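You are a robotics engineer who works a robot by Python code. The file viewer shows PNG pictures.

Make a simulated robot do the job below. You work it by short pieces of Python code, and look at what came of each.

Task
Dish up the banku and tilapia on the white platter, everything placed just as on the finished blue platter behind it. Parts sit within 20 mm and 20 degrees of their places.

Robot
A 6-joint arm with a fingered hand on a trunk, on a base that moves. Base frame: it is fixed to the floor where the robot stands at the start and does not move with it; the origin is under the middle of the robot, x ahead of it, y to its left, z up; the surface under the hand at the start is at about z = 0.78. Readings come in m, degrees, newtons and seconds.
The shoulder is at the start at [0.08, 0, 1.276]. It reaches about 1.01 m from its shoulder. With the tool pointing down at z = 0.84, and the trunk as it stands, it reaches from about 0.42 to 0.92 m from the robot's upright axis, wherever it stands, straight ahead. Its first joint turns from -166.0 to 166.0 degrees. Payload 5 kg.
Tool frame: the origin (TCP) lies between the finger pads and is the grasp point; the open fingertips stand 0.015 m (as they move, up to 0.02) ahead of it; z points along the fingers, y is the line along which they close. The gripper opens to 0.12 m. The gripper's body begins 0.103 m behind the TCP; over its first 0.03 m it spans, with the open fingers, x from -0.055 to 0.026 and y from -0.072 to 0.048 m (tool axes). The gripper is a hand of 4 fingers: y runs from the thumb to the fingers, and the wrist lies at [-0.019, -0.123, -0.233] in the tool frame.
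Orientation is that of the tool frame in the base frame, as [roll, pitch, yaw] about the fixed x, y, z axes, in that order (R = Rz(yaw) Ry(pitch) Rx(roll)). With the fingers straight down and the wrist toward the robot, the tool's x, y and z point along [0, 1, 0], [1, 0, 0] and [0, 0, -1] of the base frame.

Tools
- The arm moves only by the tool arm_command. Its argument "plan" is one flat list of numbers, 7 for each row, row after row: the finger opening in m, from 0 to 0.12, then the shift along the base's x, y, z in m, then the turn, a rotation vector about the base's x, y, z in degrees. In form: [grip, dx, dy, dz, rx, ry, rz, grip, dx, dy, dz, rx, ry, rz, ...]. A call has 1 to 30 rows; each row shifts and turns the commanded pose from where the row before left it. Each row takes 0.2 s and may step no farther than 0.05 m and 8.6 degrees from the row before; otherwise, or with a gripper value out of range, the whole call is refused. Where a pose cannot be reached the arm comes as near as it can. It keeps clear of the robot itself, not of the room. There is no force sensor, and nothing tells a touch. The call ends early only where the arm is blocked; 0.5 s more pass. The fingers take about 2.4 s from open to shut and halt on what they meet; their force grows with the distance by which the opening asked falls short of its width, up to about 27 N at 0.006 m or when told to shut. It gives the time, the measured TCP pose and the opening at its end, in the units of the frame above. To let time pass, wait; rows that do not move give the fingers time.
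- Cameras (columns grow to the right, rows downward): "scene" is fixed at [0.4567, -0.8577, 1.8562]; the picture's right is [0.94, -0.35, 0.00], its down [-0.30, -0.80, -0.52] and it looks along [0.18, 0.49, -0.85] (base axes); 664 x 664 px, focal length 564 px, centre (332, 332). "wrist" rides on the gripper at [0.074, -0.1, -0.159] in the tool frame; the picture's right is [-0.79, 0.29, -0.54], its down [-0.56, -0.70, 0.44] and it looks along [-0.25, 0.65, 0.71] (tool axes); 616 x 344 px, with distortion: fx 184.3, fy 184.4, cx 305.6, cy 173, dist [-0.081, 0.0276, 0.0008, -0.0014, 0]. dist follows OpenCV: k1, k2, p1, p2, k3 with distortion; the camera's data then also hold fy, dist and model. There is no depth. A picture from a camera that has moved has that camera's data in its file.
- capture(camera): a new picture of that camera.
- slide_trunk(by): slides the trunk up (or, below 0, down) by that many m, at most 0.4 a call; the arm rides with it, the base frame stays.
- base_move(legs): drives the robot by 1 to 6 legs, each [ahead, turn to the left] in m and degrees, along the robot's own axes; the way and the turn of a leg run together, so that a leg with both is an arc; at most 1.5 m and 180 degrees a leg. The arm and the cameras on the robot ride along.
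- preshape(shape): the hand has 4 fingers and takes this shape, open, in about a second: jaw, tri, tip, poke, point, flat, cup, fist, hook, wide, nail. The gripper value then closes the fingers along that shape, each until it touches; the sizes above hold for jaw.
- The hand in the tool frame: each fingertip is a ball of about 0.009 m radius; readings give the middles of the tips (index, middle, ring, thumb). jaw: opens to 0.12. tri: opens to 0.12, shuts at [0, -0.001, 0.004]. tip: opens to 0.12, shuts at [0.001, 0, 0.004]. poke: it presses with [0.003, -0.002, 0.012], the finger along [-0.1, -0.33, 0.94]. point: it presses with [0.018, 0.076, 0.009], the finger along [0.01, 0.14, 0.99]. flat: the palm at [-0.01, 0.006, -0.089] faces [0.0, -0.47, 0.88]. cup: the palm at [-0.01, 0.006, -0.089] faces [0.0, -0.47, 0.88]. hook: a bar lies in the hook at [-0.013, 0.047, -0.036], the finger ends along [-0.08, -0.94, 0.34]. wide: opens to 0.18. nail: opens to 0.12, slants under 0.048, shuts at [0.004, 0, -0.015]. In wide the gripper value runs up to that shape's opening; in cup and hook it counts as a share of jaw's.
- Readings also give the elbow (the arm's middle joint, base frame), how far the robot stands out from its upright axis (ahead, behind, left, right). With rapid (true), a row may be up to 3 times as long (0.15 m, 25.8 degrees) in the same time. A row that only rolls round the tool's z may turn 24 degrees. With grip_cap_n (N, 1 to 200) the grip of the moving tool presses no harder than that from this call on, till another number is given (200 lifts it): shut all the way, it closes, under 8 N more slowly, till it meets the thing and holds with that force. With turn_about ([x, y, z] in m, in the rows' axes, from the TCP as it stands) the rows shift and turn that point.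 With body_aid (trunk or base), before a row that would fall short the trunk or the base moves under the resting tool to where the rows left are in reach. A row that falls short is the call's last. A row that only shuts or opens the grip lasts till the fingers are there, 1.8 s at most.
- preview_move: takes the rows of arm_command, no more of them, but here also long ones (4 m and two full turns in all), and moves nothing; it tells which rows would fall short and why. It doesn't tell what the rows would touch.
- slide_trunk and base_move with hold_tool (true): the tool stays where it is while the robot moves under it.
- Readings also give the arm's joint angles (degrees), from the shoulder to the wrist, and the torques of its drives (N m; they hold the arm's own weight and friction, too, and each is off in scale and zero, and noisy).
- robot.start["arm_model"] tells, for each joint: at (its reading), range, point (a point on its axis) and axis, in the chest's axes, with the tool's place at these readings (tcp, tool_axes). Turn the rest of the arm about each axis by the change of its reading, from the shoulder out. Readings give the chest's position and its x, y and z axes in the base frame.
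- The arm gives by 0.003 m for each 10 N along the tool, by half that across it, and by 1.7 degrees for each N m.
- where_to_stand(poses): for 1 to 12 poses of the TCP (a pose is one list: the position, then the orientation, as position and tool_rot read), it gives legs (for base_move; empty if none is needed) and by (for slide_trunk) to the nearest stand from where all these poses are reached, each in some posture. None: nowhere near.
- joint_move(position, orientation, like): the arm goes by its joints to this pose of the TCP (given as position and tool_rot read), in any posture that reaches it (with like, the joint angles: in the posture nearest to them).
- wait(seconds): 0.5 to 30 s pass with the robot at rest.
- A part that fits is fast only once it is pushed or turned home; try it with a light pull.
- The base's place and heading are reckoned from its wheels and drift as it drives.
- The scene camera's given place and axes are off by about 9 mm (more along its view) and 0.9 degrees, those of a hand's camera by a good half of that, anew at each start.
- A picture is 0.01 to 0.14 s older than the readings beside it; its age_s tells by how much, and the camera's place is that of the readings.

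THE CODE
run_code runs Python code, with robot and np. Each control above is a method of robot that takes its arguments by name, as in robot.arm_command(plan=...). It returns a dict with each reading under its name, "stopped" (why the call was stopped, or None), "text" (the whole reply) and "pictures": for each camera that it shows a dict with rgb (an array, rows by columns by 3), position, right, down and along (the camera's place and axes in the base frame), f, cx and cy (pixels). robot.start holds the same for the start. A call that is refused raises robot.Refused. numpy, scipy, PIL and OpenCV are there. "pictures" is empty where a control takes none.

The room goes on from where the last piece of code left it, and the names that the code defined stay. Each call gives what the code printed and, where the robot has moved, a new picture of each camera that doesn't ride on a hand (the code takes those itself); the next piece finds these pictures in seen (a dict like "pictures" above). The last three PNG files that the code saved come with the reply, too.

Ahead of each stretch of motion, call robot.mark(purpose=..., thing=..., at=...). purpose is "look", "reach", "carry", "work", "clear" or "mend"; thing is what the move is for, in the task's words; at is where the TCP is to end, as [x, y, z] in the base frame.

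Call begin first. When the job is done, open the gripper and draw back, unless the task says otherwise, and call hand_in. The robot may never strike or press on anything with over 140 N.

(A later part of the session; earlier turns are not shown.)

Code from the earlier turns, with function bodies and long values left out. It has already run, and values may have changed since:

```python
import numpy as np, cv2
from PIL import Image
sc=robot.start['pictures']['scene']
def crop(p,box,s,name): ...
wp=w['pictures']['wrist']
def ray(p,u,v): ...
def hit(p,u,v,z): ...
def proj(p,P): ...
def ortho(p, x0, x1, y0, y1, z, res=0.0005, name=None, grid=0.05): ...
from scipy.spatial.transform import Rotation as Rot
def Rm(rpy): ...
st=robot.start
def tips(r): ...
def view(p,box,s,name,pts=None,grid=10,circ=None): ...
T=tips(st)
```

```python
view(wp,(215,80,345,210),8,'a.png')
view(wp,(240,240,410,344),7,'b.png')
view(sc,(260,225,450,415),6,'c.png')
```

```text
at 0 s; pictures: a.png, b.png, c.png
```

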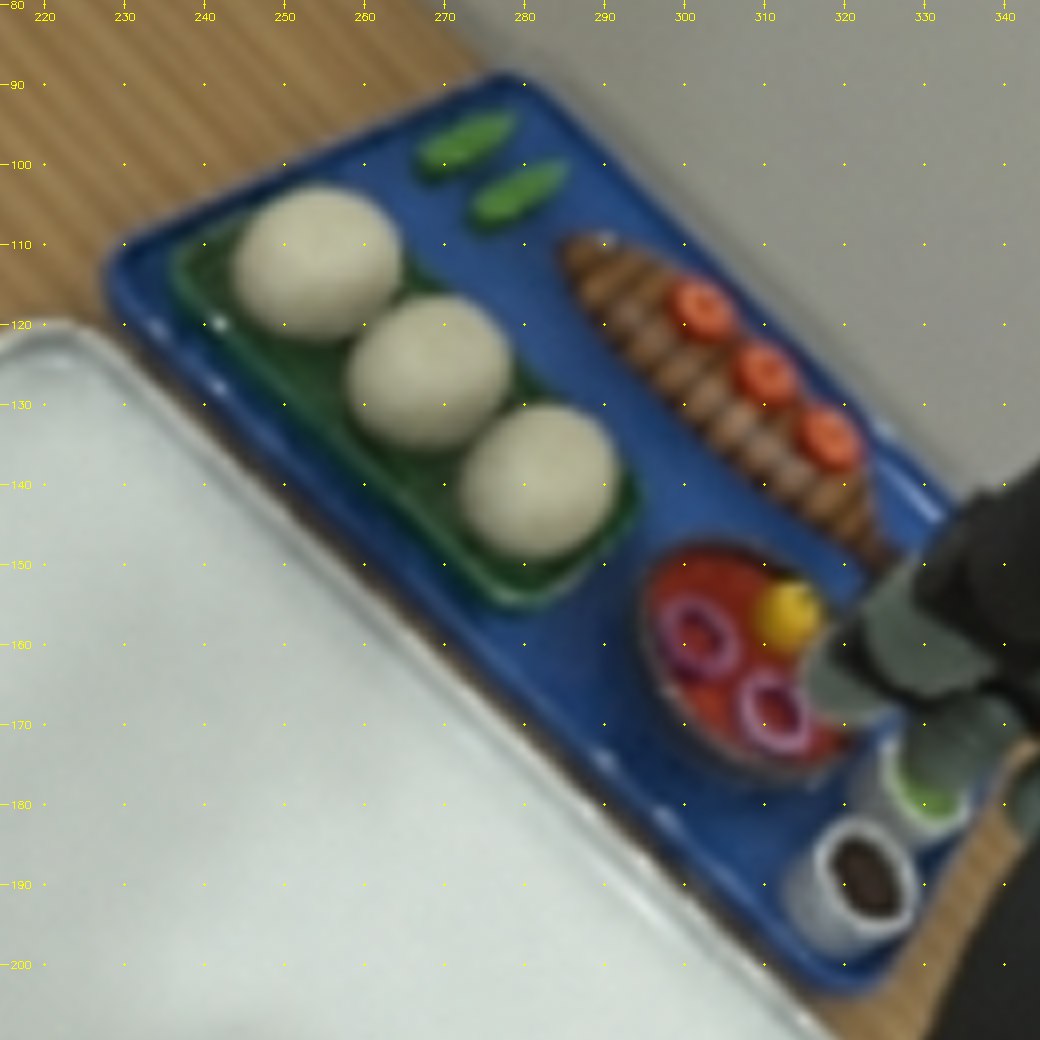

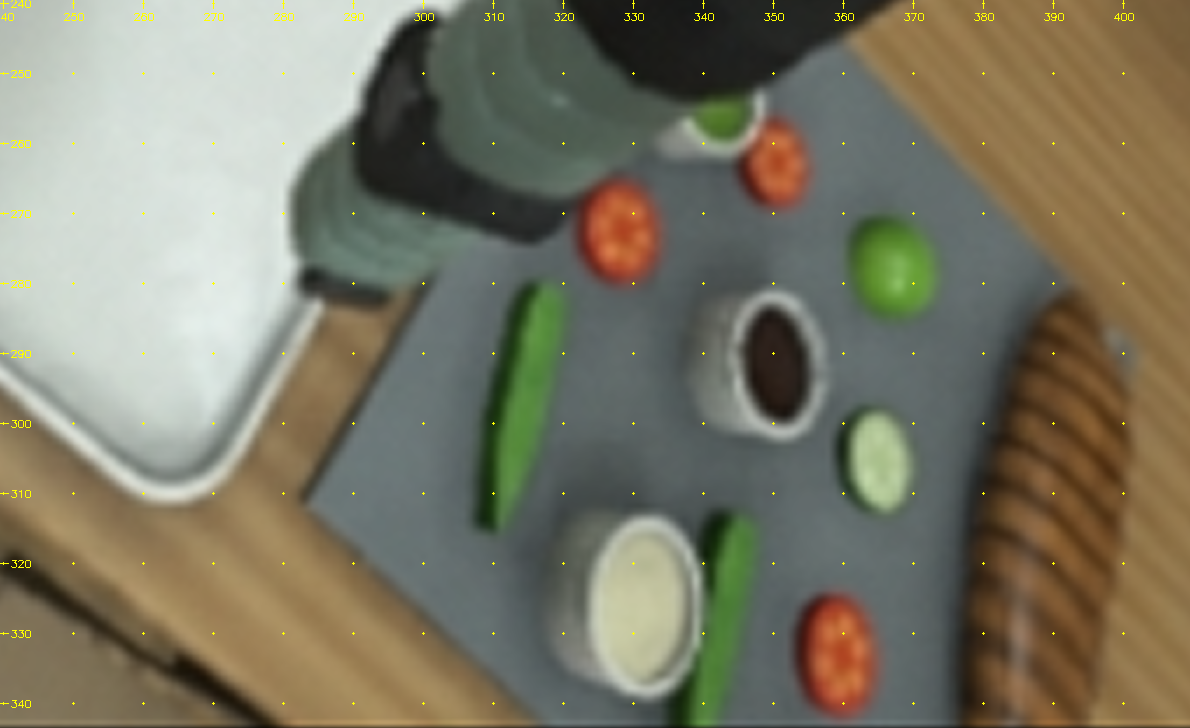

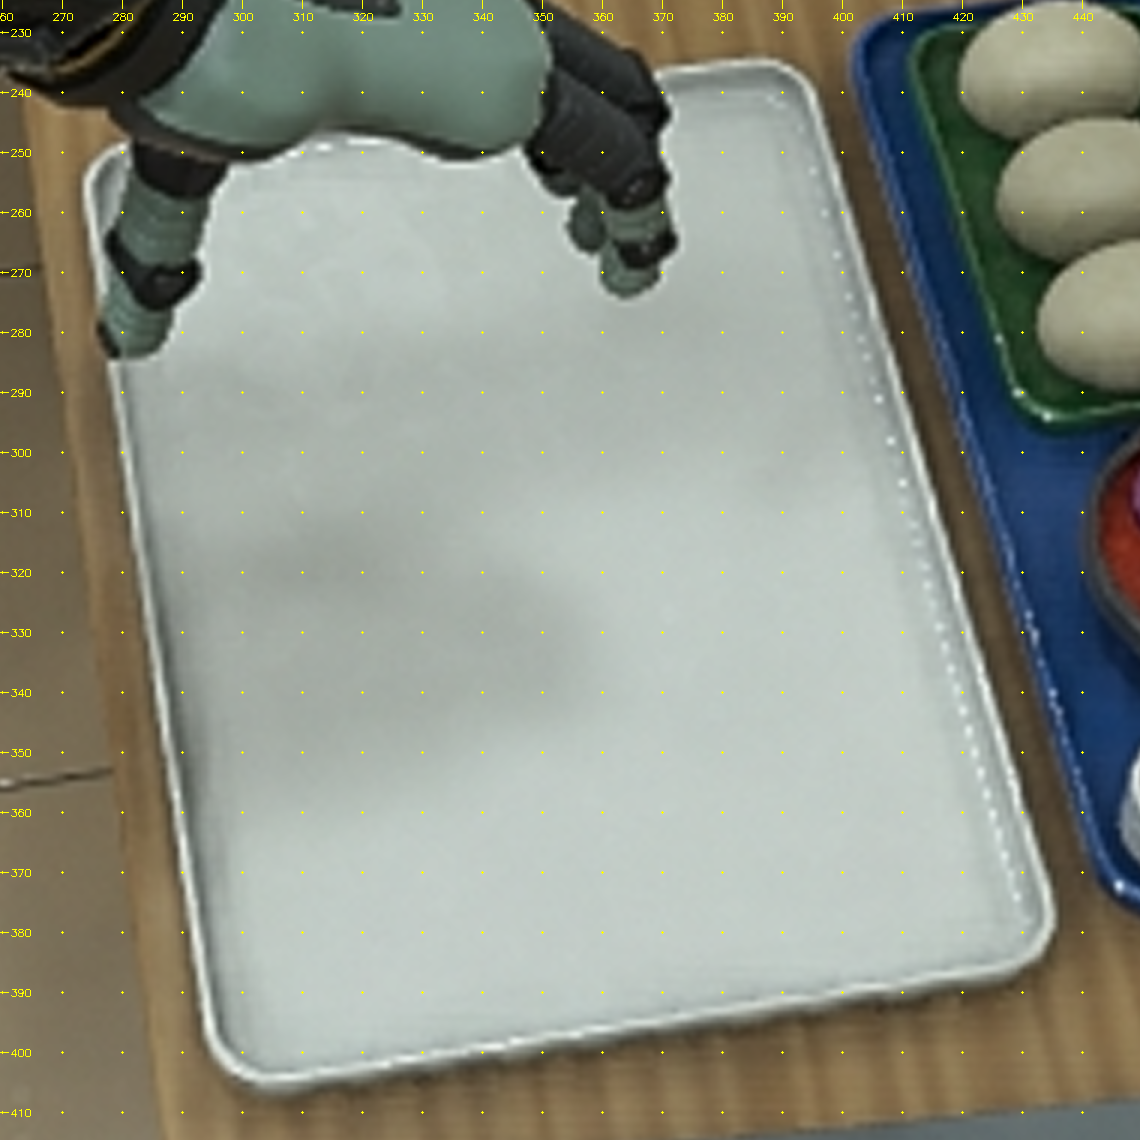

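```python
from scipy.optimize import least_squares
S={'LmSE':(394.3,189.6),'LmNW':(258.4,120.0),'ringB':(327.6,172.1),'ringA':(291.1,142.1),'bowl':(362.9,164.1),'bk3':(301.8,184.8),'bk2':(299.1,159.9),'bk1':(286.4,119.1),
'Mt1':(511.3,260.9),'Mt2':(517.4,275.3),'Mt3':(524.1,290.6),'Mr1':(456.6,307.4),'Mr2':(462.3,323.9),'Mpep':(477.9,311.6),'Mcb':(459.8,355.4),'Mcg':(490.4,350.9),'Ml1':(527.6,349.6),'Ml2':(554.9,345.4),
'Mba':(435.4,236.6),'Mbb':(442.1,256.4),'Mbc':(449.4,277.0),'Meye':(504.6,246.9),
'RmNW':(311.6,421.3),'RmNE':(455.9,406.8),'RmSE':(501.1,597.0),'RmSW':(329.6,618.1),'tA':(384.8,438.5),'tB':(427.4,461.6),'tC':(365.7,525.9),'cuc':(401.8,517.7),'cb':(388.7,470.5),'cc':(336.6,467.2),'cg':(417.2,430.3),'lA':(451.1,439.8),'lB':(438.1,501.8),'pep':(333.5,526.1),'eye':(481.3,567.0)}
W0={'LmSE':(195.6,79.8),'LmSW':(74.7,120.7),'ringB':(110.5,66.9),'Mt1':(302.6,117.7),'Mt2':(310.4,125.8),'Mt3':(318.6,133.9),'Mr1':(301.9,158.9),'Mr2':(311.3,168.4),'Mpep':(313.4,156.4),'Mcb':(322.8,189.2),'Mba':(254.3,112.4),'Mbb':(268.2,126.1),'Mbc':(282.1,139.7),'Meye':(290.3,109.3),
'RmNW':(283.3,311.4),'tA':(328.6,272.4),'tB':(350.9,262.9),'tC':(359.6,333.1),'cuc':(365.4,305.4),'cb':(351.0,291.7),'cc':(331.7,326.1),'lB':(367.1,277.9)}
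def adj(p,d):
    # d: rotation vector (deg) and shift (m), both in the camera's own axes
    A=np.stack([p['right'],p['down'],p['along']],1); U,_,Vt=np.linalg.svd(A); A=U@Vt
    B=A@Rot.from_rotvec(np.radians(d[:3])).as_matrix()
    q=dict(p); q['right'],q['down'],q['along']=B.T; q['position']=np.array(p['position'])+A@np.array(d[3:6]); return q
grp={'LmSE':'mat','LmSW':'mat','LmNW':'mat','RmNW':'mat','RmNE':'mat','RmSE':'mat','RmSW':'mat','tA':'sl','tB':'sl','tC':'sl','cuc':'sl','cb':'cup','cc':'cup','cg':'cup','Mba':'Mb','Mbb':'Mb','Mbc':'Mb','Mr1':'Mr','Mr2':'Mr','Mt1':'Mt','Mt2':'Mt','Mt3':'Mt'}
names=[k for k in S if k in W0]
gs=sorted(set(grp.get(k,k) for k in names))
tipS=np.array([(353.5,253),(358,262),(364,269),(281.5,279)])
def unpack(x):
    zs=dict(zip(gs,x[12:12+len(gs)])); xy=x[12+len(gs):].reshape(-1,2)
    return x[:6],x[6:12],zs,{k:np.r_[xy[i],zs[grp.get(k,k)]] for i,k in enumerate(names)}
def res(x):
    ds,dw,zs,P=unpack(x); a=adj(sc,ds); b=adj(wp,dw); r=[]
    for k in names:
        r+=list((proj(a,P[k])-S[k])/0.4); r+=list((proj(b,P[k])-W0[k])/0.4)
    r+=list(((proj(a,T)-tipS)/2.5).ravel())
    r+=list(ds[:3]/0.6)+list(ds[3:]/[0.006,0.006,0.01])+list(dw[:3]/0.35)+list(dw[3:]/0.0035)
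    r.append((zs['mat']-0.783)/0.008); r.append((zs['ringB']-zs['mat']-0.005)/0.002)
    return np.array(r)
x0=np.r_[np.zeros(12),np.full(len(gs),0.8),np.ravel([hit(sc,*S[k],0.8)[:2] for k in names])]
o=least_squares(res,x0,x_scale='jac'); ds,dw,zs,P=unpack(o.x)
np.set_printoptions(precision=4,suppress=True,linewidth=150)
cov=np.linalg.inv(o.jac.T@o.jac); sd=np.sqrt(np.diag(cov))
print(ds,sd[:6]);print(dw,sd[6:12]);print({k:round(v,4) for k,v in zs.items()},sd[12:12+len(gs)], o.cost)
for i,k in enumerate(names): print(k,P[k],o.fun[4*i:4*i+4].round(1))
print(proj(adj(sc,ds),T)-tipS, proj(adj(wp,dw),T))
```

```text
[-0.2763  0.5607  0.7466 -0.0007 -0.0022  0.0057] [0.2398 0.2489 0.3179 0.0043 0.0043 0.0081]
[-0.028  -0.4749 -0.2449 -0.0032 -0.0003 -0.0043] [0.2551 0.247  0.249  0.003  0.0025 0.0025]
{'Mb': np.float64(0.8112), 'Mcb': np.float64(0.8165), 'Meye': np.float64(0.8045), 'Mpep': np.float64(0.8292), 'Mr': np.float64(0.8217), 'Mt': np.float64(0.8239), 'cup': np.float64(0.8202), 'lB': np.float64(0.7962), 'mat': np.float64(0.7889), 'ringB': np.float64(0.7943), 'sl': np.float64(0.7976)} [0.0049 0.005  0.0056 0.005  0.0049 0.0051 0.0047 0.0053 0.0047 0.0051 0.0049] 6.9563989103054995
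LmSE [1.0057 0.0899 0.7889] [ 0.2 -0.2 -0.2  0.3]
ringB [0.8654 0.2073 0.7943] [ 0.3  0.2 -0.2 -0. ]
Mt1 [ 1.1435 -0.2465  0.8239] [ 0.   0.  -0.1  0. ]
Mt2 [ 1.1347 -0.2876  0.8239] [-0.1  0.1  0.2 -0.3]
Mt3 [ 1.1263 -0.3301  0.8239] [-0.   0.2 -0.  -0.3]
Mr1 [ 0.966  -0.3137  0.8217] [ 0.1  0.  -0.2  0.1]
Mr2 [ 0.9571 -0.3561  0.8217] [-0.1  0.   0.2 -0.2]
Mpep [ 1.0002 -0.3441  0.8292] [ 0.  -0.1 -0.   0.2]
Mcb [ 0.9174 -0.4208  0.8165] [-0.2  0.2  0.1 -0.4]
Mba [ 1.0205 -0.1076  0.8112] [-0.1 -0.2  0.2  0.1]
Mbb [ 1.0075 -0.1679  0.8112] [-0.   0.   0.1 -0.1]
Mbc [ 0.9951 -0.2282  0.8112] [-0.   0.5 -0.2 -0.6]
Meye [ 1.1638 -0.192   0.8045] [ 0.1 -0.3 -0.   0.5]
RmNW [ 0.5803 -0.4341  0.7889] [-0.3  0.   0.2 -0.2]
tA [ 0.7008 -0.5239  0.7976] [ 0.2 -0.1 -0.2  0.3]
tB [ 0.7574 -0.5963  0.7976] [ 0.   0.1 -0.2 -0.1]
tC [ 0.6002 -0.6624  0.7976] [ 0.1 -0.2  0.3  0.2]
cuc [ 0.6672 -0.6734  0.7976] [ 0.2 -0.1 -0.3  0.3]
cb [ 0.6763 -0.5909  0.8202] [ 0.   0.4 -0.6 -0.2]
cc [ 0.5885 -0.549   0.8202] [-0.1 -0.4  0.5  0.2]
lB [ 0.7421 -0.6718  0.7962] [ 0. -0. -0.  0.]
[[-1.3922 -1.2373]
 [-0.3973 -0.465 ]
 [-1.5935 -0.2463]
 [-0.9725 -1.6557]] [[318.5114 164.5118]
 [330.6868 173.9487]
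 [344.5707 181.0248]
 [287.1684 273.2927]]
at 0 s; pictures: none, as the robot has not moved
```

```python
scc=adj(sc,ds); wpc=adj(wp,dw)
am=st['arm_model']; q0=np.array(am['at']); AX=np.array(am['axis']); PT=np.array(am['point']); RG=np.array(am['range'])
def fk(q,chest=np.zeros(3),head=0.):
    R=np.eye(3); t=np.zeros(3); pts=[]
    for i in range(7):
        pts.append(R@PT[i]+t)
        if i==2: continue
        Ri=Rot.from_rotvec(AX[i]/np.linalg.norm(AX[i])*np.radians(q[i]-q0[i])).as_matrix()
        t=R@(PT[i]-Ri@PT[i])+t; R=R@Ri
    H=Rot.from_euler('z',head,degrees=True).as_matrix()
    A=np.array(am['tool_axes']).T
    return H@(R@np.array(am['tcp'])+t)+chest, H@R@A, np.array(pts)@H.T+chest
idx=[0,1,3,4,5,6]
def ik(p,R,chest,head=0.,seed=None):
    seed=q0 if seed is None else seed
    def f(x):
        q=np.zeros(7); q[idx]=x; a,b,_=fk(q,chest,head)
        return np.r_[(a-p)*1000,Rot.from_matrix(b@R.T).as_rotvec()*300]
    o=least_squares(f,np.clip(np.array(seed)[idx],RG[idx,0]+.01,RG[idx,1]-.01),bounds=(RG[idx,0],RG[idx,1]),max_nfev=60)
    q=np.zeros(7); q[idx]=o.x; return q,np.linalg.norm(o.fun)
def Rdown(a): return Rm([180,0,90+a])   # a: heading of the tool's y (thumb->fingers)
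print(fk(q0,np.array(st['chest position'])))
for a in (-120,-90,-60,-30,0,30,60,90,120):
    out=[]
    for r in (0.4,0.5,0.6,0.7,0.8,0.9):
        q,e=ik(np.array([r,0,0.81]),Rdown(a),np.array([0,0,1.2767]),seed=[0,40,0,70,0,-70,0])
        out.append(str(q[idx].round().astype(int).tolist()) if e<1 else 'x')
    print(a,out)
ortho(scc,0.52,1.28,-0.55,0.05,0.80,0.0006,'a.png',0.05)
ortho(scc,0.68,1.08,0.05,0.55,0.80,0.0005,'b.png',0.05);
```

```text
(array([ 0.6569, -0.2808,  1.0757]), array([[ 0.0001,  1.    ,  0.    ],
       [ 1.    , -0.0001, -0.0003],
       [-0.0003,  0.    , -1.    ]]), array([[ 0.0796,  0.    ,  1.3818],
       [ 0.0796, -0.0001,  1.2768],
       [ 0.1567, -0.051 ,  1.1969],
       [ 0.3576, -0.1837,  1.0397],
       [ 0.4328, -0.2333,  1.112 ],
       [ 0.534 , -0.3001,  1.3087],
       [ 0.5761, -0.3001,  1.2528]]))
-120 ['x', 'x', 'x', 'x', 'x', 'x']
-90 ['x', 'x', 'x', '[-12, 37, 70, -39, -111, 88]', '[-10, 62, 21, -36, -90, 102]', 'x']
-60 ['[-22, -10, 137, -41, -114, 60]', '[-16, 3, 124, -39, -111, 57]', '[-12, 15, 107, -37, -106, 57]', '[-10, 28, 87, -35, -99, 60]', '[-9, 44, 59, -34, -87, 66]', 'x']
-30 ['[-12, -18, 144, -24, -96, 34]', '[-8, -4, 131, -22, -96, 30]', '[-6, 9, 115, -21, -93, 29]', '[-5, 22, 97, -20, -87, 30]', '[-4, 36, 73, -20, -78, 33]', '[-4, 59, 29, -23, -57, 41]']
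0 ['[6, -20, 145, 3, -88, -5]', '[4, -5, 132, 2, -90, -3]', '[3, 8, 117, 2, -88, -2]', '[2, 21, 98, 1, -82, -2]', '[2, 35, 75, 1, -73, -2]', '[2, 55, 35, 1, -54, -2]']
30 ['[19, -14, 140, 28, -99, -38]', '[14, 0, 127, 25, -98, -34]', '[10, 12, 111, 23, -93, -33]', '[9, 25, 92, 22, -86, -34]', '[7, 40, 66, 22, -76, -37]', 'x']
60 ['[23, -5, 132, 41, -115, -61]', '[17, 8, 117, 39, -111, -58]', '[14, 20, 100, 37, -105, -59]', '[11, 33, 78, 35, -96, -63]', '[10, 52, 43, 35, -82, -71]', 'x']
90 ['x', 'x', 'x', '[11, 44, 58, 38, -106, -91]', 'x', 'x']
120 ['x', 'x', 'x', '[8, 58, 29, 30, -109, -123]', 'x', 'x']
at 0 s; pictures: a.png, b.png
```

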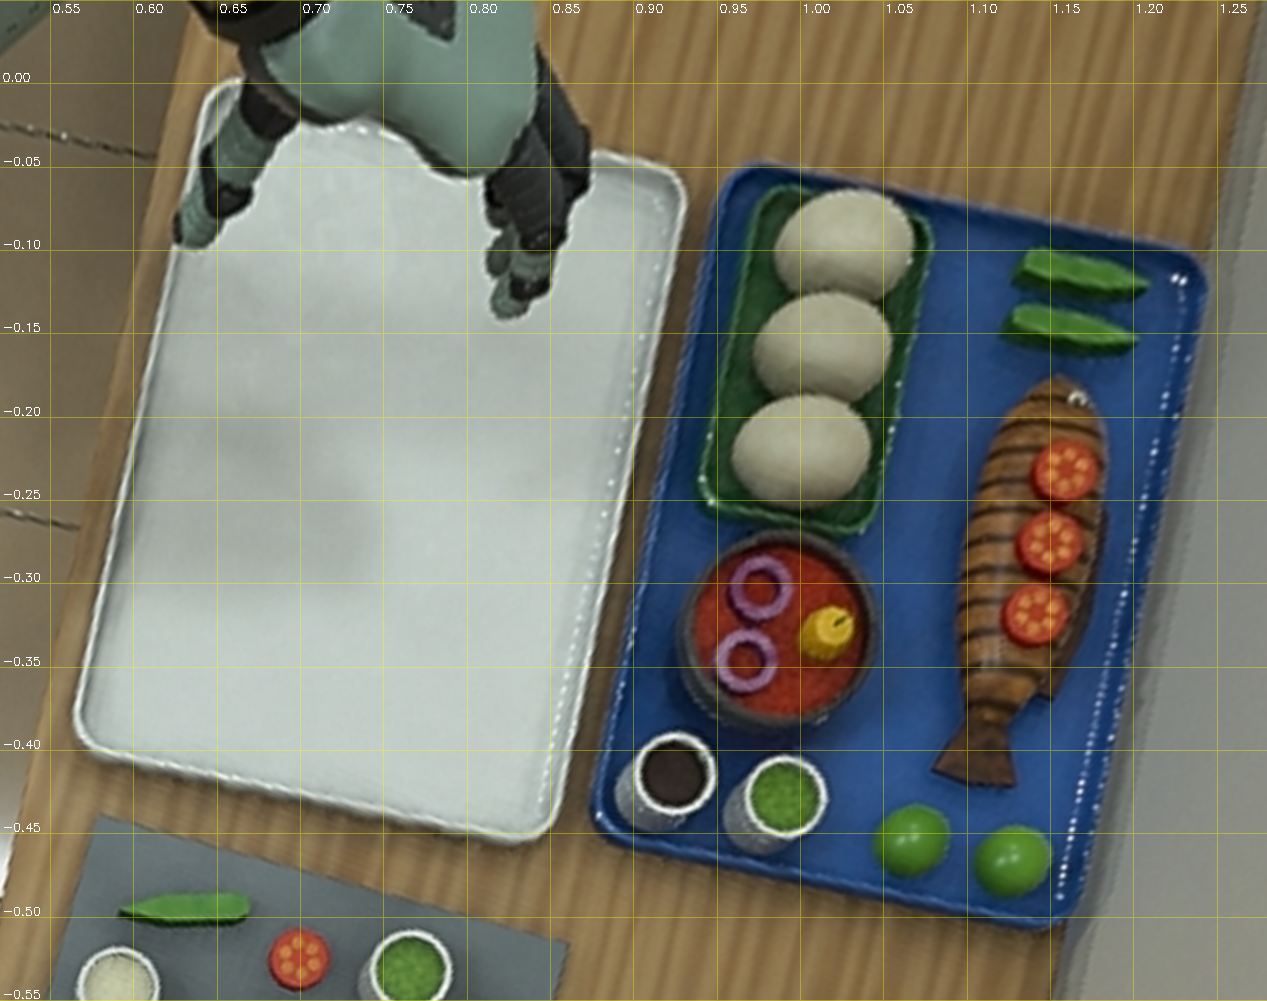

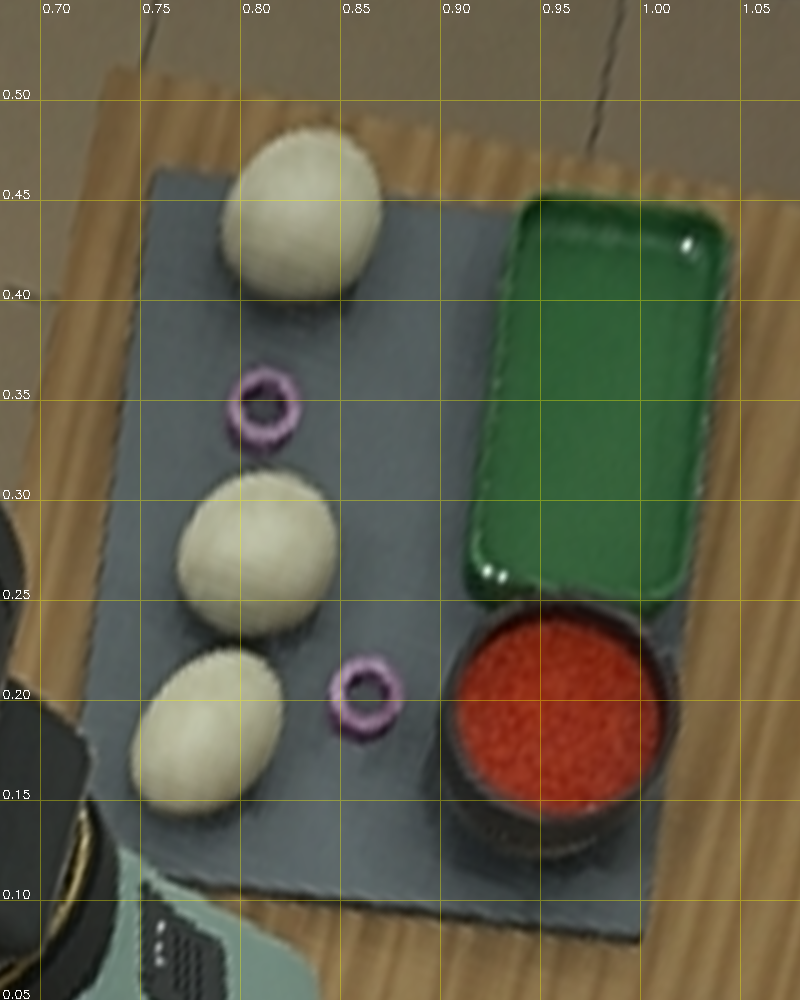

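```python
from scipy.ndimage import map_coordinates, gaussian_filter
def samp(img,uv): return np.stack([map_coordinates(img[...,c],[uv[...,1],uv[...,0]],order=1,mode='nearest') for c in range(img.shape[2])],-1)
def edges(p,uv,nrm,rng=3,fn=None,sig=0.6):
    img=gaussian_filter(p['rgb'].astype(float),(sig,sig,0))
    s=np.arange(-rng,rng+.01,0.1)
    Q=uv[:,None,:]+s[None,:,None]*nrm[:,None,:]
    a=samp(img,Q+0.5*nrm[:,None,:]); b=samp(img,Q-0.5*nrm[:,None,:])
    g=np.linalg.norm(a-b,axis=-1) if fn is None else fn(b)-fn(a)
    j=g.argmax(1); return uv+s[j][:,None]*nrm, g.max(1)*((j>0)&(j<len(s)-1))
def normals(uv):
    t=np.roll(uv,-1,0)-np.roll(uv,1,0); n=np.stack([t[:,1],-t[:,0]],1); n/=np.linalg.norm(n,axis=1)[:,None]+1e-9
    if np.sum((uv-uv.mean(0))*n)<0: n=-n
    return n
def R2(a): a=np.radians(a); return np.array([[np.cos(a),-np.sin(a)],[np.sin(a),np.cos(a)]])
def rrect(cx,cy,a,w,l,r,z,n=16):
    pts=[];side=[]
    C=[(w/2-r,l/2-r),(-w/2+r,l/2-r),(-w/2+r,-l/2+r),(w/2-r,-l/2+r)]
    for i in range(4):
        for t in np.linspace(0,90,5): th=np.radians(90*i+t); pts.append((C[i][0]+r*np.cos(th),C[i][1]+r*np.sin(th))); side.append(-1)
        th=np.radians(90*i+90); e=np.array([r*np.cos(th),r*np.sin(th)])
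        for t in np.linspace(0,1,n+2)[1:-1]: pts.append(np.array(C[i])*(1-t)+np.array(C[(i+1)%4])*t+e); side.append(i)
    xy=np.array(pts)@R2(a).T+[cx,cy]; return np.c_[xy,np.full(len(xy),z)],np.array(side)
def circle(x,y,r,z,n=48):
    t=np.linspace(0,2*np.pi,n,endpoint=False); return np.c_[x+r*np.cos(t),y+r*np.sin(t),np.full(n,z)]
def fitc(views,model,x0,rng=(4,2,1.5),thr=6,prior=None):
    # views: list of (picture, edge function, mask function(uv)); model(x,p)->pixel contour
    x=np.array(x0,float)
    for rg in rng:
        obs=[]
        for p,fn,mk in views:
            uv=model(x,p); n=normals(uv); e,g=edges(p,uv,n,rg,fn)
            ok=(g>thr)&(uv[:,0]>2)&(uv[:,1]>2)&(uv[:,0]<p['rgb'].shape[1]-3)&(uv[:,1]<p['rgb'].shape[0]-3)
            if mk is not None: ok&=mk(uv)
            obs.append((p,e,n,ok))
        def f(x):
            r=[np.sum((model(x,p)-e)*n,1)[ok] for p,e,n,ok in obs]
            if prior is not None: r.append((x-np.array(x0))/np.array(prior)*0.3)
            return np.concatenate(r)
        o=least_squares(f,x,loss='soft_l1',f_scale=0.3,x_scale='jac'); x=o.x
    return x,np.median(abs(o.fun)),len(o.fun)
whiteness=lambda c:c[...,2]; blueness=lambda c:c[...,2]-c[...,0]
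mW=lambda x,p:proj(p,rrect(*x[:5],0.025,0.80)[0])
xW=fitc([(scc,whiteness,lambda uv:~((uv[:,0]<372)&(uv[:,1]<287)))],mW,[0.747,-0.225,-12,0.298,0.415]); print(xW)
xB=fitc([(scc,blueness,None)],mW,[1.058,-0.277,-11.6,0.298,0.415]); print(xB)
xWw=fitc([(wpc,whiteness,lambda uv:~((uv[:,0]>278)&(uv[:,1]>230)))],mW,xW[0]); print(xWw)
view(scc,(260,205,590,415),4,'a.png',circ=[mW(xW[0],scc),mW(xB[0],scc)],grid=0)
for h in (1.28,1.36,1.44,1.52):
  for z in (0.80,0.92):
    out=[]
    for r in (0.45,0.55,0.65,0.75,0.8,0.85):
        lim=[]
        for sg in (-1,1):
            q=[0,20,0,90,0,-70,0]; best=None
            for a in range(0,150,10):
                q,e=ik(np.array([r,0,z]),Rdown(sg*a),np.array([0,0,h]),seed=q)
                if e>1: break
                best=sg*a
            lim.append(best)
        out.append(lim)
    print(h,z,out)
```

```text
(array([  0.7476,  -0.2247, -11.8905,   0.2975,   0.4165]), np.float64(0.20054057341245624), 60)
(array([  1.0588,  -0.277 , -11.8393,   0.2994,   0.4194]), np.float64(0.20429780350175736), 84)
(array([  0.7484,  -0.2246, -11.9854,   0.2975,   0.416 ]), np.float64(0.12582281913431434), 71)
1.28 0.8 [[-60, 60], [-70, 80], [-90, 100], [-110, 90], [-80, 70], [-60, 40]]
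1.28 0.92 [[None, None], [-30, 40], [-60, 60], [-80, 110], [-100, 80], [-80, 60]]
1.36 0.8 [[-80, 80], [-90, 100], [-140, 130], [-90, 70], [-70, 50], [-40, 20]]
1.36 0.92 [[-50, 50], [-60, 60], [-80, 90], [-110, 100], [-90, 70], [-70, 50]]
1.44 0.8 [[-100, 110], [-120, 140], [-120, 100], [-70, 50], [-50, 30], [None, None]]
1.44 0.92 [[-70, 70], [-80, 90], [-100, 140], [-100, 80], [-80, 60], [-50, 40]]
1.52 0.8 [[-140, 140], [-140, 130], [-90, 70], [-40, 20], [None, None], [None, None]]
1.52 0.92 [[-90, 100], [-100, 110], [-130, 120], [-80, 60], [-60, 40], [-30, 10]]
at 0 s; pictures: a.png
```

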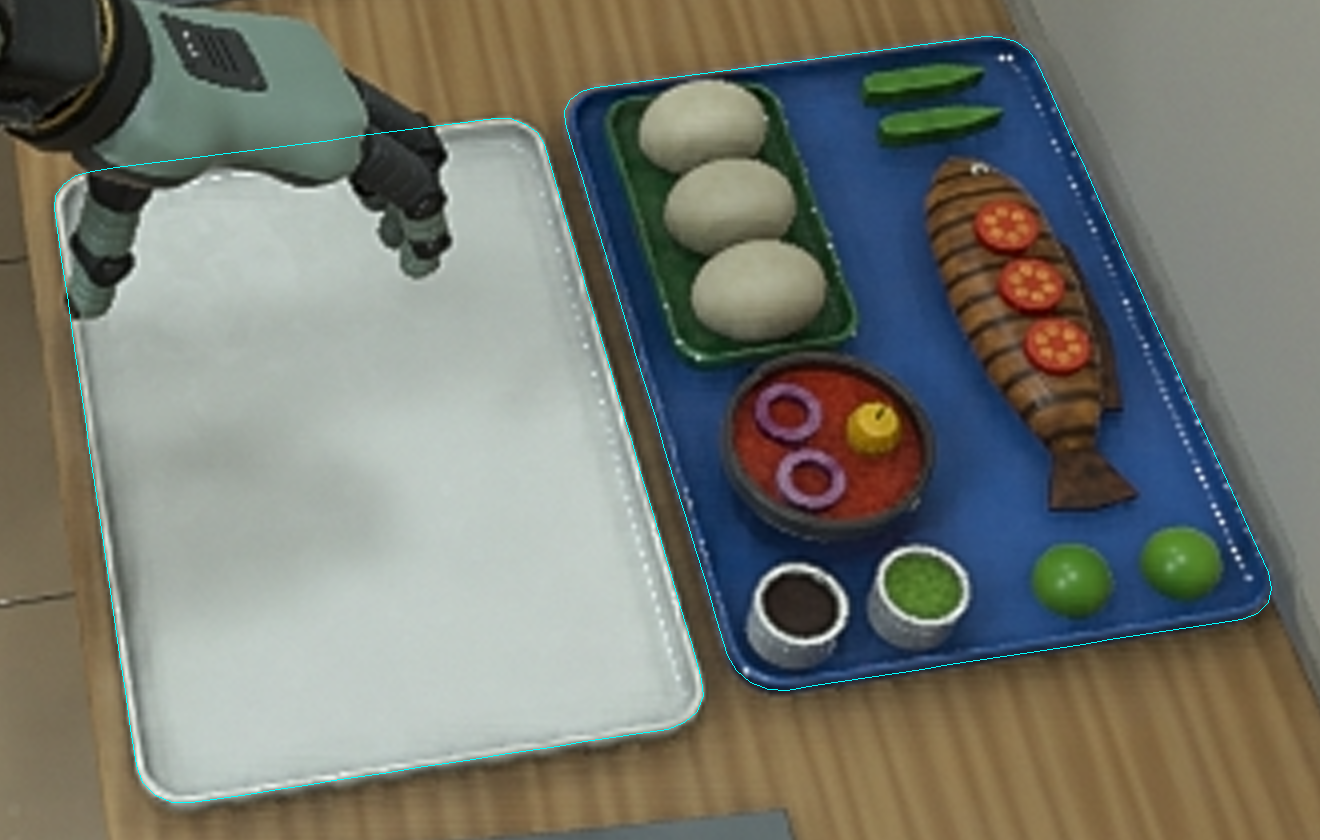

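```python
def ellip(c,ax,a,p,n=48):
    M=np.eye(3); M[:2,:2]=R2(a); M=M@np.diag(ax)
    C=np.linalg.solve(M,np.array(p['position'])-c); d2=C@C
    cc=C/d2; r=np.sqrt(1-1/d2); w=C/np.sqrt(d2); u=np.cross(w,[0.01,1,0.02]); u/=np.linalg.norm(u); v=np.cross(w,u)
    t=np.linspace(0,2*np.pi,n,endpoint=False)
    return (cc+r*(np.outer(np.cos(t),u)+np.outer(np.sin(t),v)))@M.T+c
mE=lambda x,p:proj(p,ellip(np.array(x[:3]),x[4:7],x[3],p))
bright=lambda c:c[...,0]
ov_s=[];ov_w=[];F={}
def rec(k,m,r):
    F[k]=r[0]; print(k,r[0],round(r[1],2),r[2]); ov_s.append(m(r[0],scc)); ov_w.append(m(r[0],wpc))
for k,a,two in (('bk3',45,1),('bk2',10,1),('bk1',10,0),('Mbc',-12,1),('Mbb',-12,1),('Mba',-12,1)):
    c=hit(scc,*S[k],0.812)
    rec(k,mE,fitc([(scc,bright,None)]+([(wpc,bright,None)] if two else []),mE,[*c,a,0.04,0.029,0.025],rng=(5,3,1.5),prior=[.02,.02,.02 if two else .001,40,.01,.01,.003]))
green=lambda c:c[...,1]-0.5*c[...,0]-0.5*c[...,2]
for k,two in (('lB',1),('lA',0),('Ml1',0),('Ml2',0)):
    c=hit(scc,*S[k],0.80)
    m=lambda x,p:proj(p,ellip(np.array(x[:3]),[x[3],x[3],x[4]],0,p))
    rec(k,m,fitc([(scc,green,None)]+([(wpc,green,None)] if two else []),m,[*c,0.021,0.018],rng=(3,2,1.5),prior=[.02,.02,.02 if two else .001,.01,.01]))
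mC=lambda x,p:proj(p,circle(x[0],x[1],x[3],x[2]))
red=lambda c:c[...,0]-c[...,1]
rec('sauce',mC,fitc([(scc,red,None),(wpc,red,None)],mC,[0.955,0.175,0.815,0.05],rng=(5,3,1.5)))
view(scc,(250,90,410,215),7,'a.png',circ=ov_s,grid=0)
view(wpc,(0,0,410,344),3,'b.png',circ=ov_w,grid=0)
view(scc,(390,205,590,385),6,'c.png',circ=ov_s,grid=0)
```

```text
bk3 [ 0.7791  0.1689  0.8143 31.3766  0.0383  0.0289  0.0248] 0.2 103
bk2 [ 0.8037  0.2571  0.8145 -8.1196  0.0382  0.0316  0.0227] 0.17 91
bk1 [ 0.8267  0.4269  0.812  -7.7608  0.0381  0.0278  0.0247] 0.19 55
Mbc [  0.9939  -0.2289   0.8128 -10.551    0.0385   0.0287   0.026 ] 0.18 103
Mbb [  1.0067  -0.1687   0.8128 -11.798    0.0388   0.0276   0.027 ] 0.21 95
Mba [  1.0199  -0.108    0.8122 -10.1482   0.0391   0.0287   0.0255] 0.19 92
lB [ 0.7421 -0.6713  0.7963  0.0199  0.0144] 0.21 101
lA [ 0.8189 -0.574   0.8     0.0199  0.0186] 0.12 53
Ml1 [ 1.0663 -0.4542  0.8     0.0195  0.0173] 0.1 53
Ml2 [ 1.1268 -0.4667  0.8     0.0198  0.017 ] 0.19 53
sauce [0.9479 0.1679 0.8231 0.0476] 0.48 94
at 0 s; pictures: a.png, b.png, c.png
```

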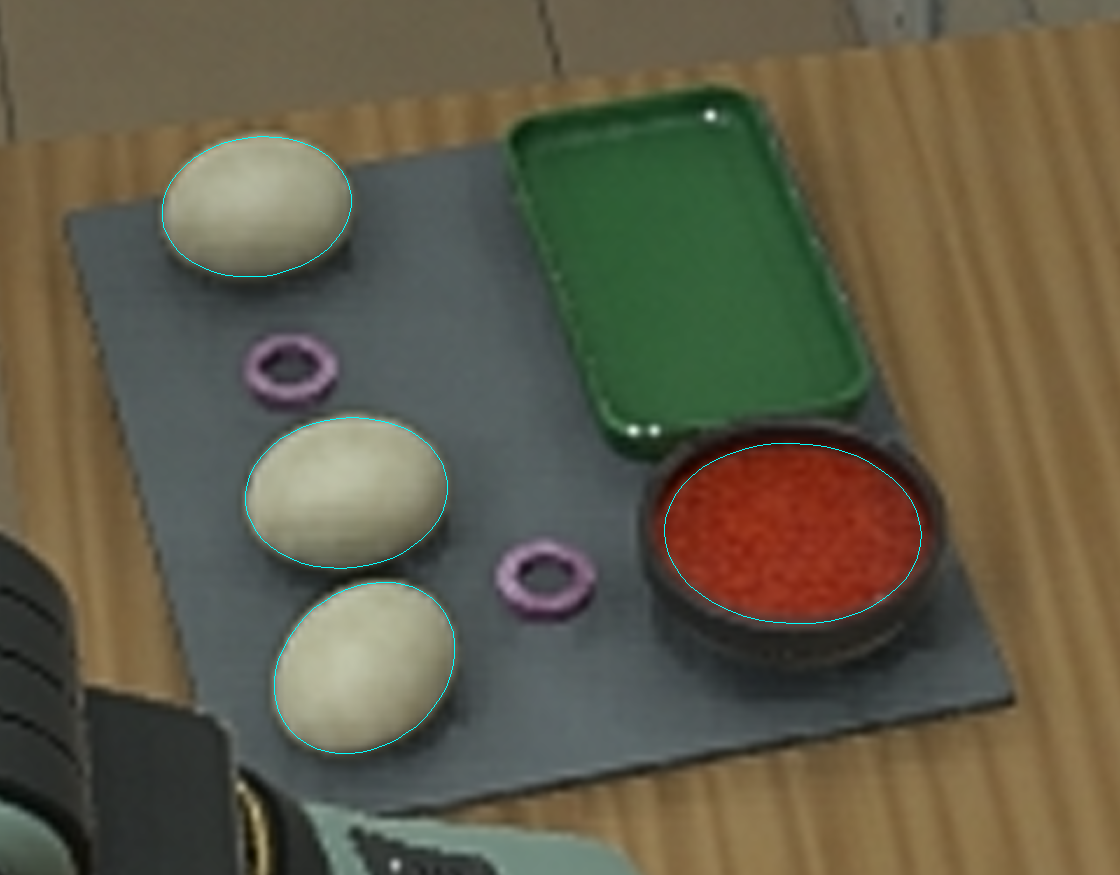

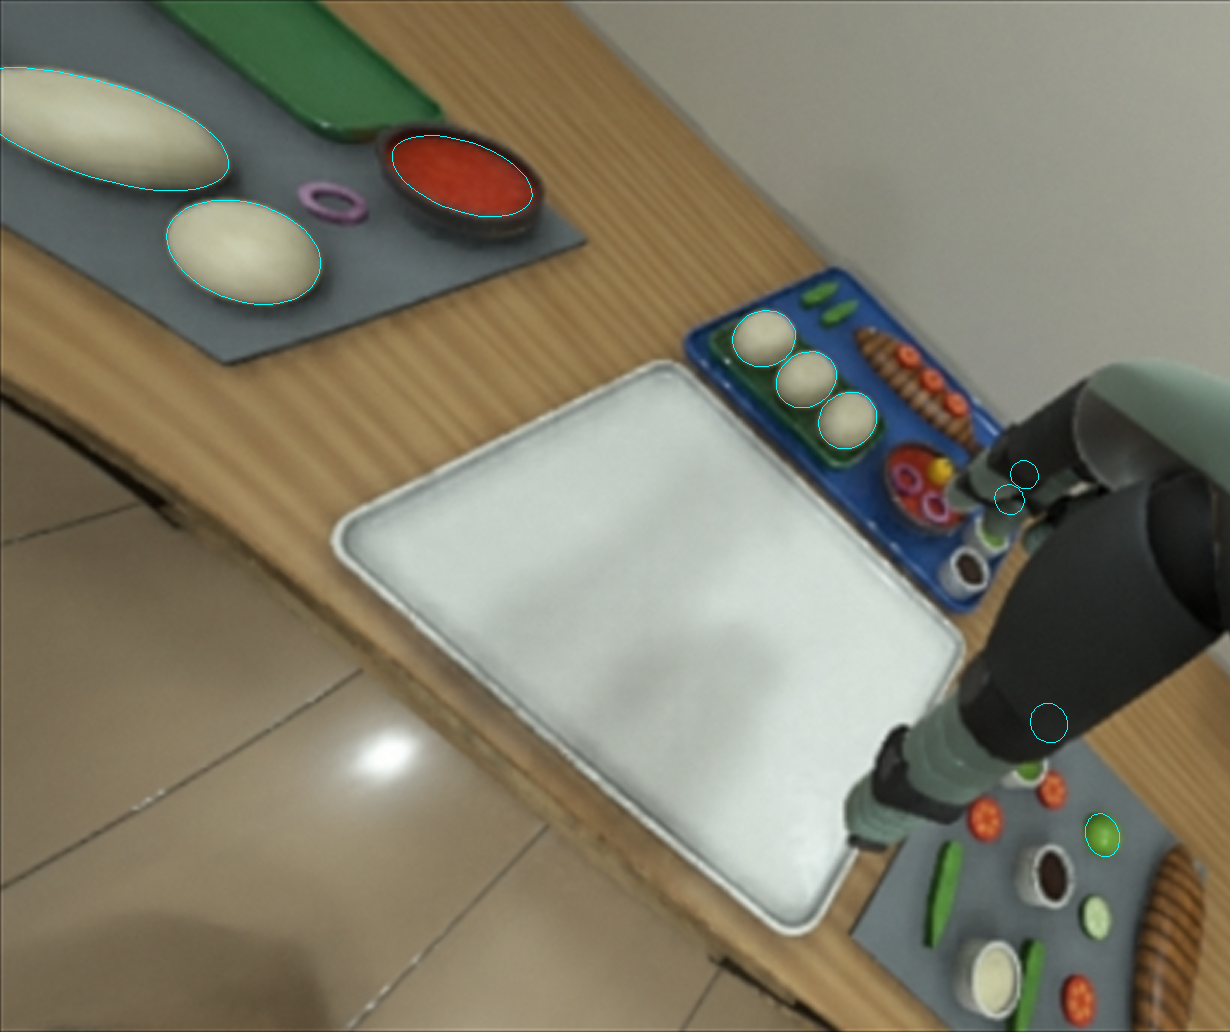

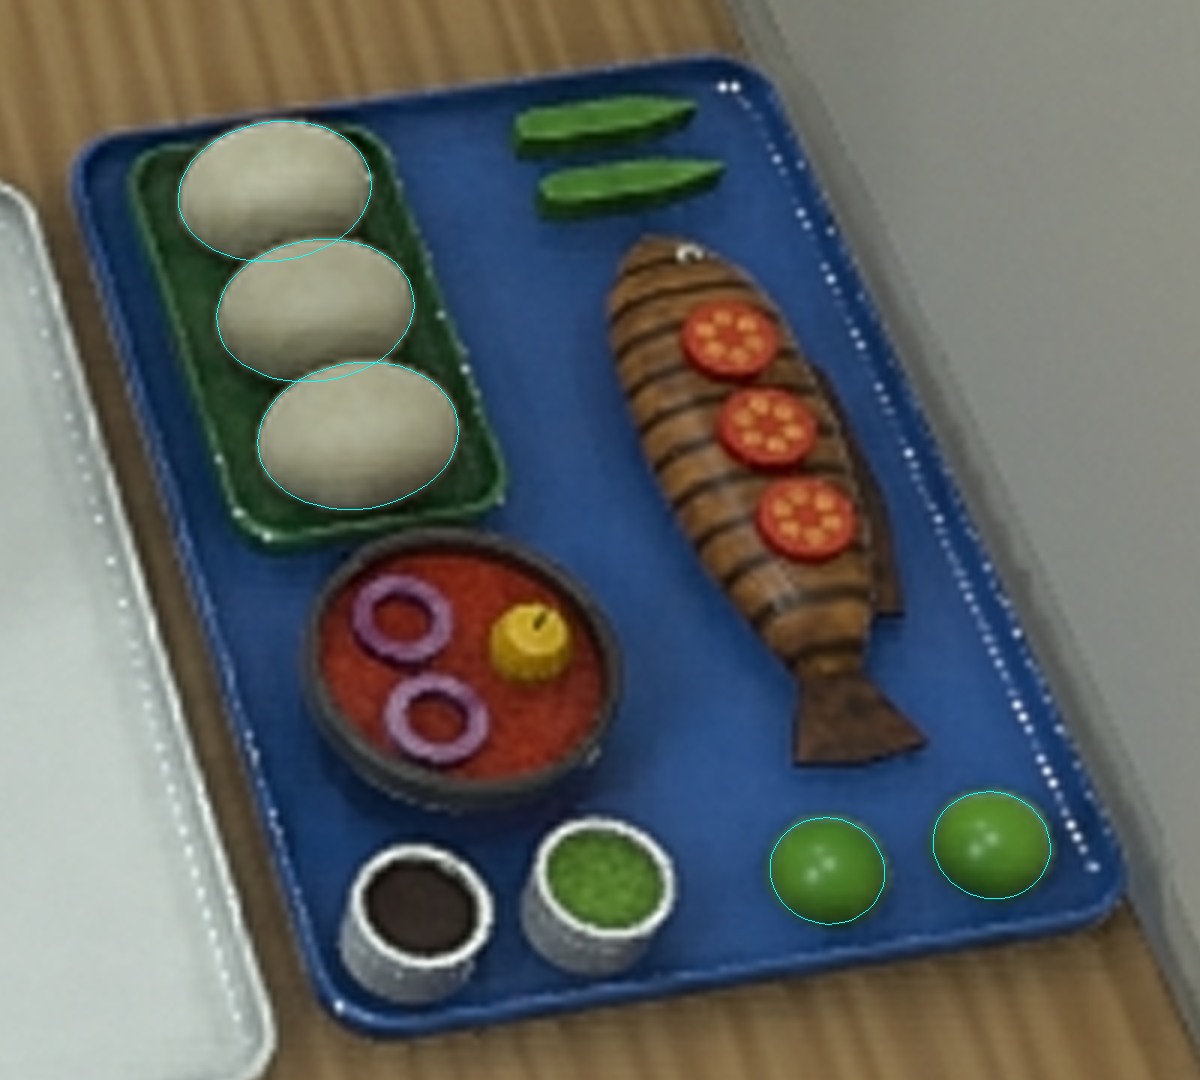

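```python
for z in (0.03,0.12,0.22):
    print(z,[hit(scc,u,v,z)[:2].round(3).tolist() for u,v in ((199,428),(192,400),(165,368),(194,470),(160,520),(100,541),(40,530))])
print('edge',[hit(scc,u,v,0.785)[:2].round(3).tolist() for u,v in ((248,112),(268,268),(283,394),(310,582),(320,660))])
print('floor edge',[hit(wpc,u,v,0.785)[:2].round(3).tolist() for u,v in ((0,128),(60,166),(100,195),(240,316))])
mR=lambda x,p:proj(p,rrect(x[0],x[1],x[3],x[4],x[5],0.02,x[2])[0])
green2=lambda c:c[...,1]-c[...,2]*0.5-c[...,0]*0.5
r=fitc([(scc,green2,lambda uv:uv[:,1]<146),(wpc,green2,lambda uv:(uv[:,1]<36))],mR,[0.979,0.35,0.803,-7,0.11,0.2],rng=(3,2,1.5),thr=3,prior=[.02,.02,.01,10,.01,.002]); print('tray',r)
F['tray']=r[0]
r2=fitc([(scc,None,None)],mC,[0.982,-0.333,0.82,0.057],rng=(2,1.5),thr=3,prior=[.02,.02,.0005,.01]); print('Mbowl',r2)
r3=fitc([(scc,None,lambda uv:uv[:,1]<168),(wpc,None,lambda uv:uv[:,1]<62)],mC,[0.947,0.166,0.825,0.057],rng=(2,1.5),thr=3,prior=[.02,.02,.005,.002]); print('bowl',r3)
view(scc,(310,90,410,200),8,'a.png',circ=[mR(r[0],scc),mC(r3[0],scc)],grid=0)
view(scc,(400,215,510,350),7,'b.png',circ=[mR([1.007,-0.1685,0.801,-11.85,0.11,0.2],scc),mC(r2[0],scc)],grid=0)
view(wpc,(40,0,200,100),7,'c.png',circ=[mR(r[0],wpc),mC(r3[0],wpc)],grid=0)
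for h in (1.277,1.33):
  for nm,p,a in (('tray',(0.979,0.35,0.80),-7),('trayT',(0.696,-0.116,0.80),-12),('trayT+',(0.696,-0.116,0.9),-12),('bowl',(0.947,0.166,0.82),-7),('bowlT',(0.668,-0.28,0.82),-12),('bk1',(0.827,0.427,0.81),-8),('bk3',(0.779,0.169,0.81),31),('bk3+',(0.779,0.169,0.92),31),('bkT+',(0.709,-0.056,0.92),-12)):
    q,e=ik(np.array(p),Rdown(a),np.array([0.21,0.08,h]),42,seed=[0,20,0,90,0,-70,0]); print(h,nm,q[idx].round(),round(e,1),fk(q,np.array([0.21,0.08,h]),42)[2][3].round(2))
```

```text
0.03 [[0.301, -0.017], [0.305, 0.094], [0.245, 0.253], [0.249, -0.154], [0.11, -0.271], [-0.076, -0.265], [-0.244, -0.164]]
0.12 [[0.309, -0.058], [0.312, 0.047], [0.255, 0.199], [0.259, -0.188], [0.127, -0.3], [-0.05, -0.294], [-0.209, -0.198]]
0.22 [[0.318, -0.104], [0.321, -0.005], [0.267, 0.138], [0.271, -0.227], [0.146, -0.332], [-0.02, -0.327], [-0.171, -0.236]]
edge [[0.743, 0.53], [0.62, -0.031], [0.547, -0.354], [0.474, -0.712], [0.448, -0.828]]
floor edge [[0.652, 0.157], [0.635, 0.069], [0.621, -0.007], [0.544, -0.347]]
tray (array([ 0.9764,  0.3472,  0.8046, -7.8152,  0.1106,  0.1985]), np.float64(0.19695381029122927), 87)
Mbowl (array([ 0.9822, -0.335 ,  0.82  ,  0.0555]), np.float64(0.2616246025800487), 39)
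bowl (array([0.9471, 0.1643, 0.8245, 0.0587]), np.float64(0.33237111895315696), 52)
1.277 tray [ 22.  39.  66. -17. -72.  27.] 0.0 [0.54 0.23 0.98]
1.277 trayT [ 81.   6. 117.  16. -90. -22.] 0.0 [0.33 0.08 0.88]
1.277 trayT+ [  81.   15.  126.   16. -106.  -17.] 0.0 [0.38 0.04 0.89]
1.277 bowl [ 39.  29.  87.  -6. -79.   9.] 0.0 [0.5  0.15 0.94]
1.277 bowlT [ 98.  21. 100.  25. -92. -36.] 0.0 [ 0.37 -0.02  0.91]
1.277 bk1 [  8.  24.  93. -24. -88.  36.] 0.0 [0.44 0.25 0.92]
1.277 bk3 [ 48.  11. 113.  21. -93. -30.] 0.0 [0.38 0.12 0.88]
1.277 bk3+ [  48.   20.  122.   23. -110.  -23.] 0.0 [0.45 0.11 0.91]
1.277 bkT+ [  72.   15.  131.   11. -110.  -11.] 0.0 [0.39 0.06 0.89]
1.33 tray [ 22.  38.  59. -18. -64.  30.] 0.0 [0.53 0.23 1.03]
1.33 trayT [ 81.   3. 111.  16. -81. -24.] 0.0 [0.32 0.09 0.93]
1.33 trayT+ [ 81.  10. 122.  16. -97. -20.] 0.0 [0.35 0.07 0.94]
1.33 bowl [ 39.  27.  81.  -6. -72.  10.] 0.0 [0.49 0.14 0.98]
1.33 bowlT [ 98.  18.  95.  25. -85. -40.] 0.0 [ 0.36 -0.    0.96]
1.33 bk1 [  8.  22.  87. -24. -81.  40.] 0.0 [0.43 0.24 0.97]
1.33 bk3 [ 48.   8. 108.  21. -85. -33.] 0.0 [0.36 0.12 0.93]
1.33 bk3+ [  48.   15.  118.   22. -102.  -27.] 0.0 [0.41 0.12 0.95]
1.33 bkT+ [  72.    9.  127.   11. -100.  -13.] 0.0 [0.36 0.08 0.93]
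at 0 s; pictures: a.png, b.png, c.png
```

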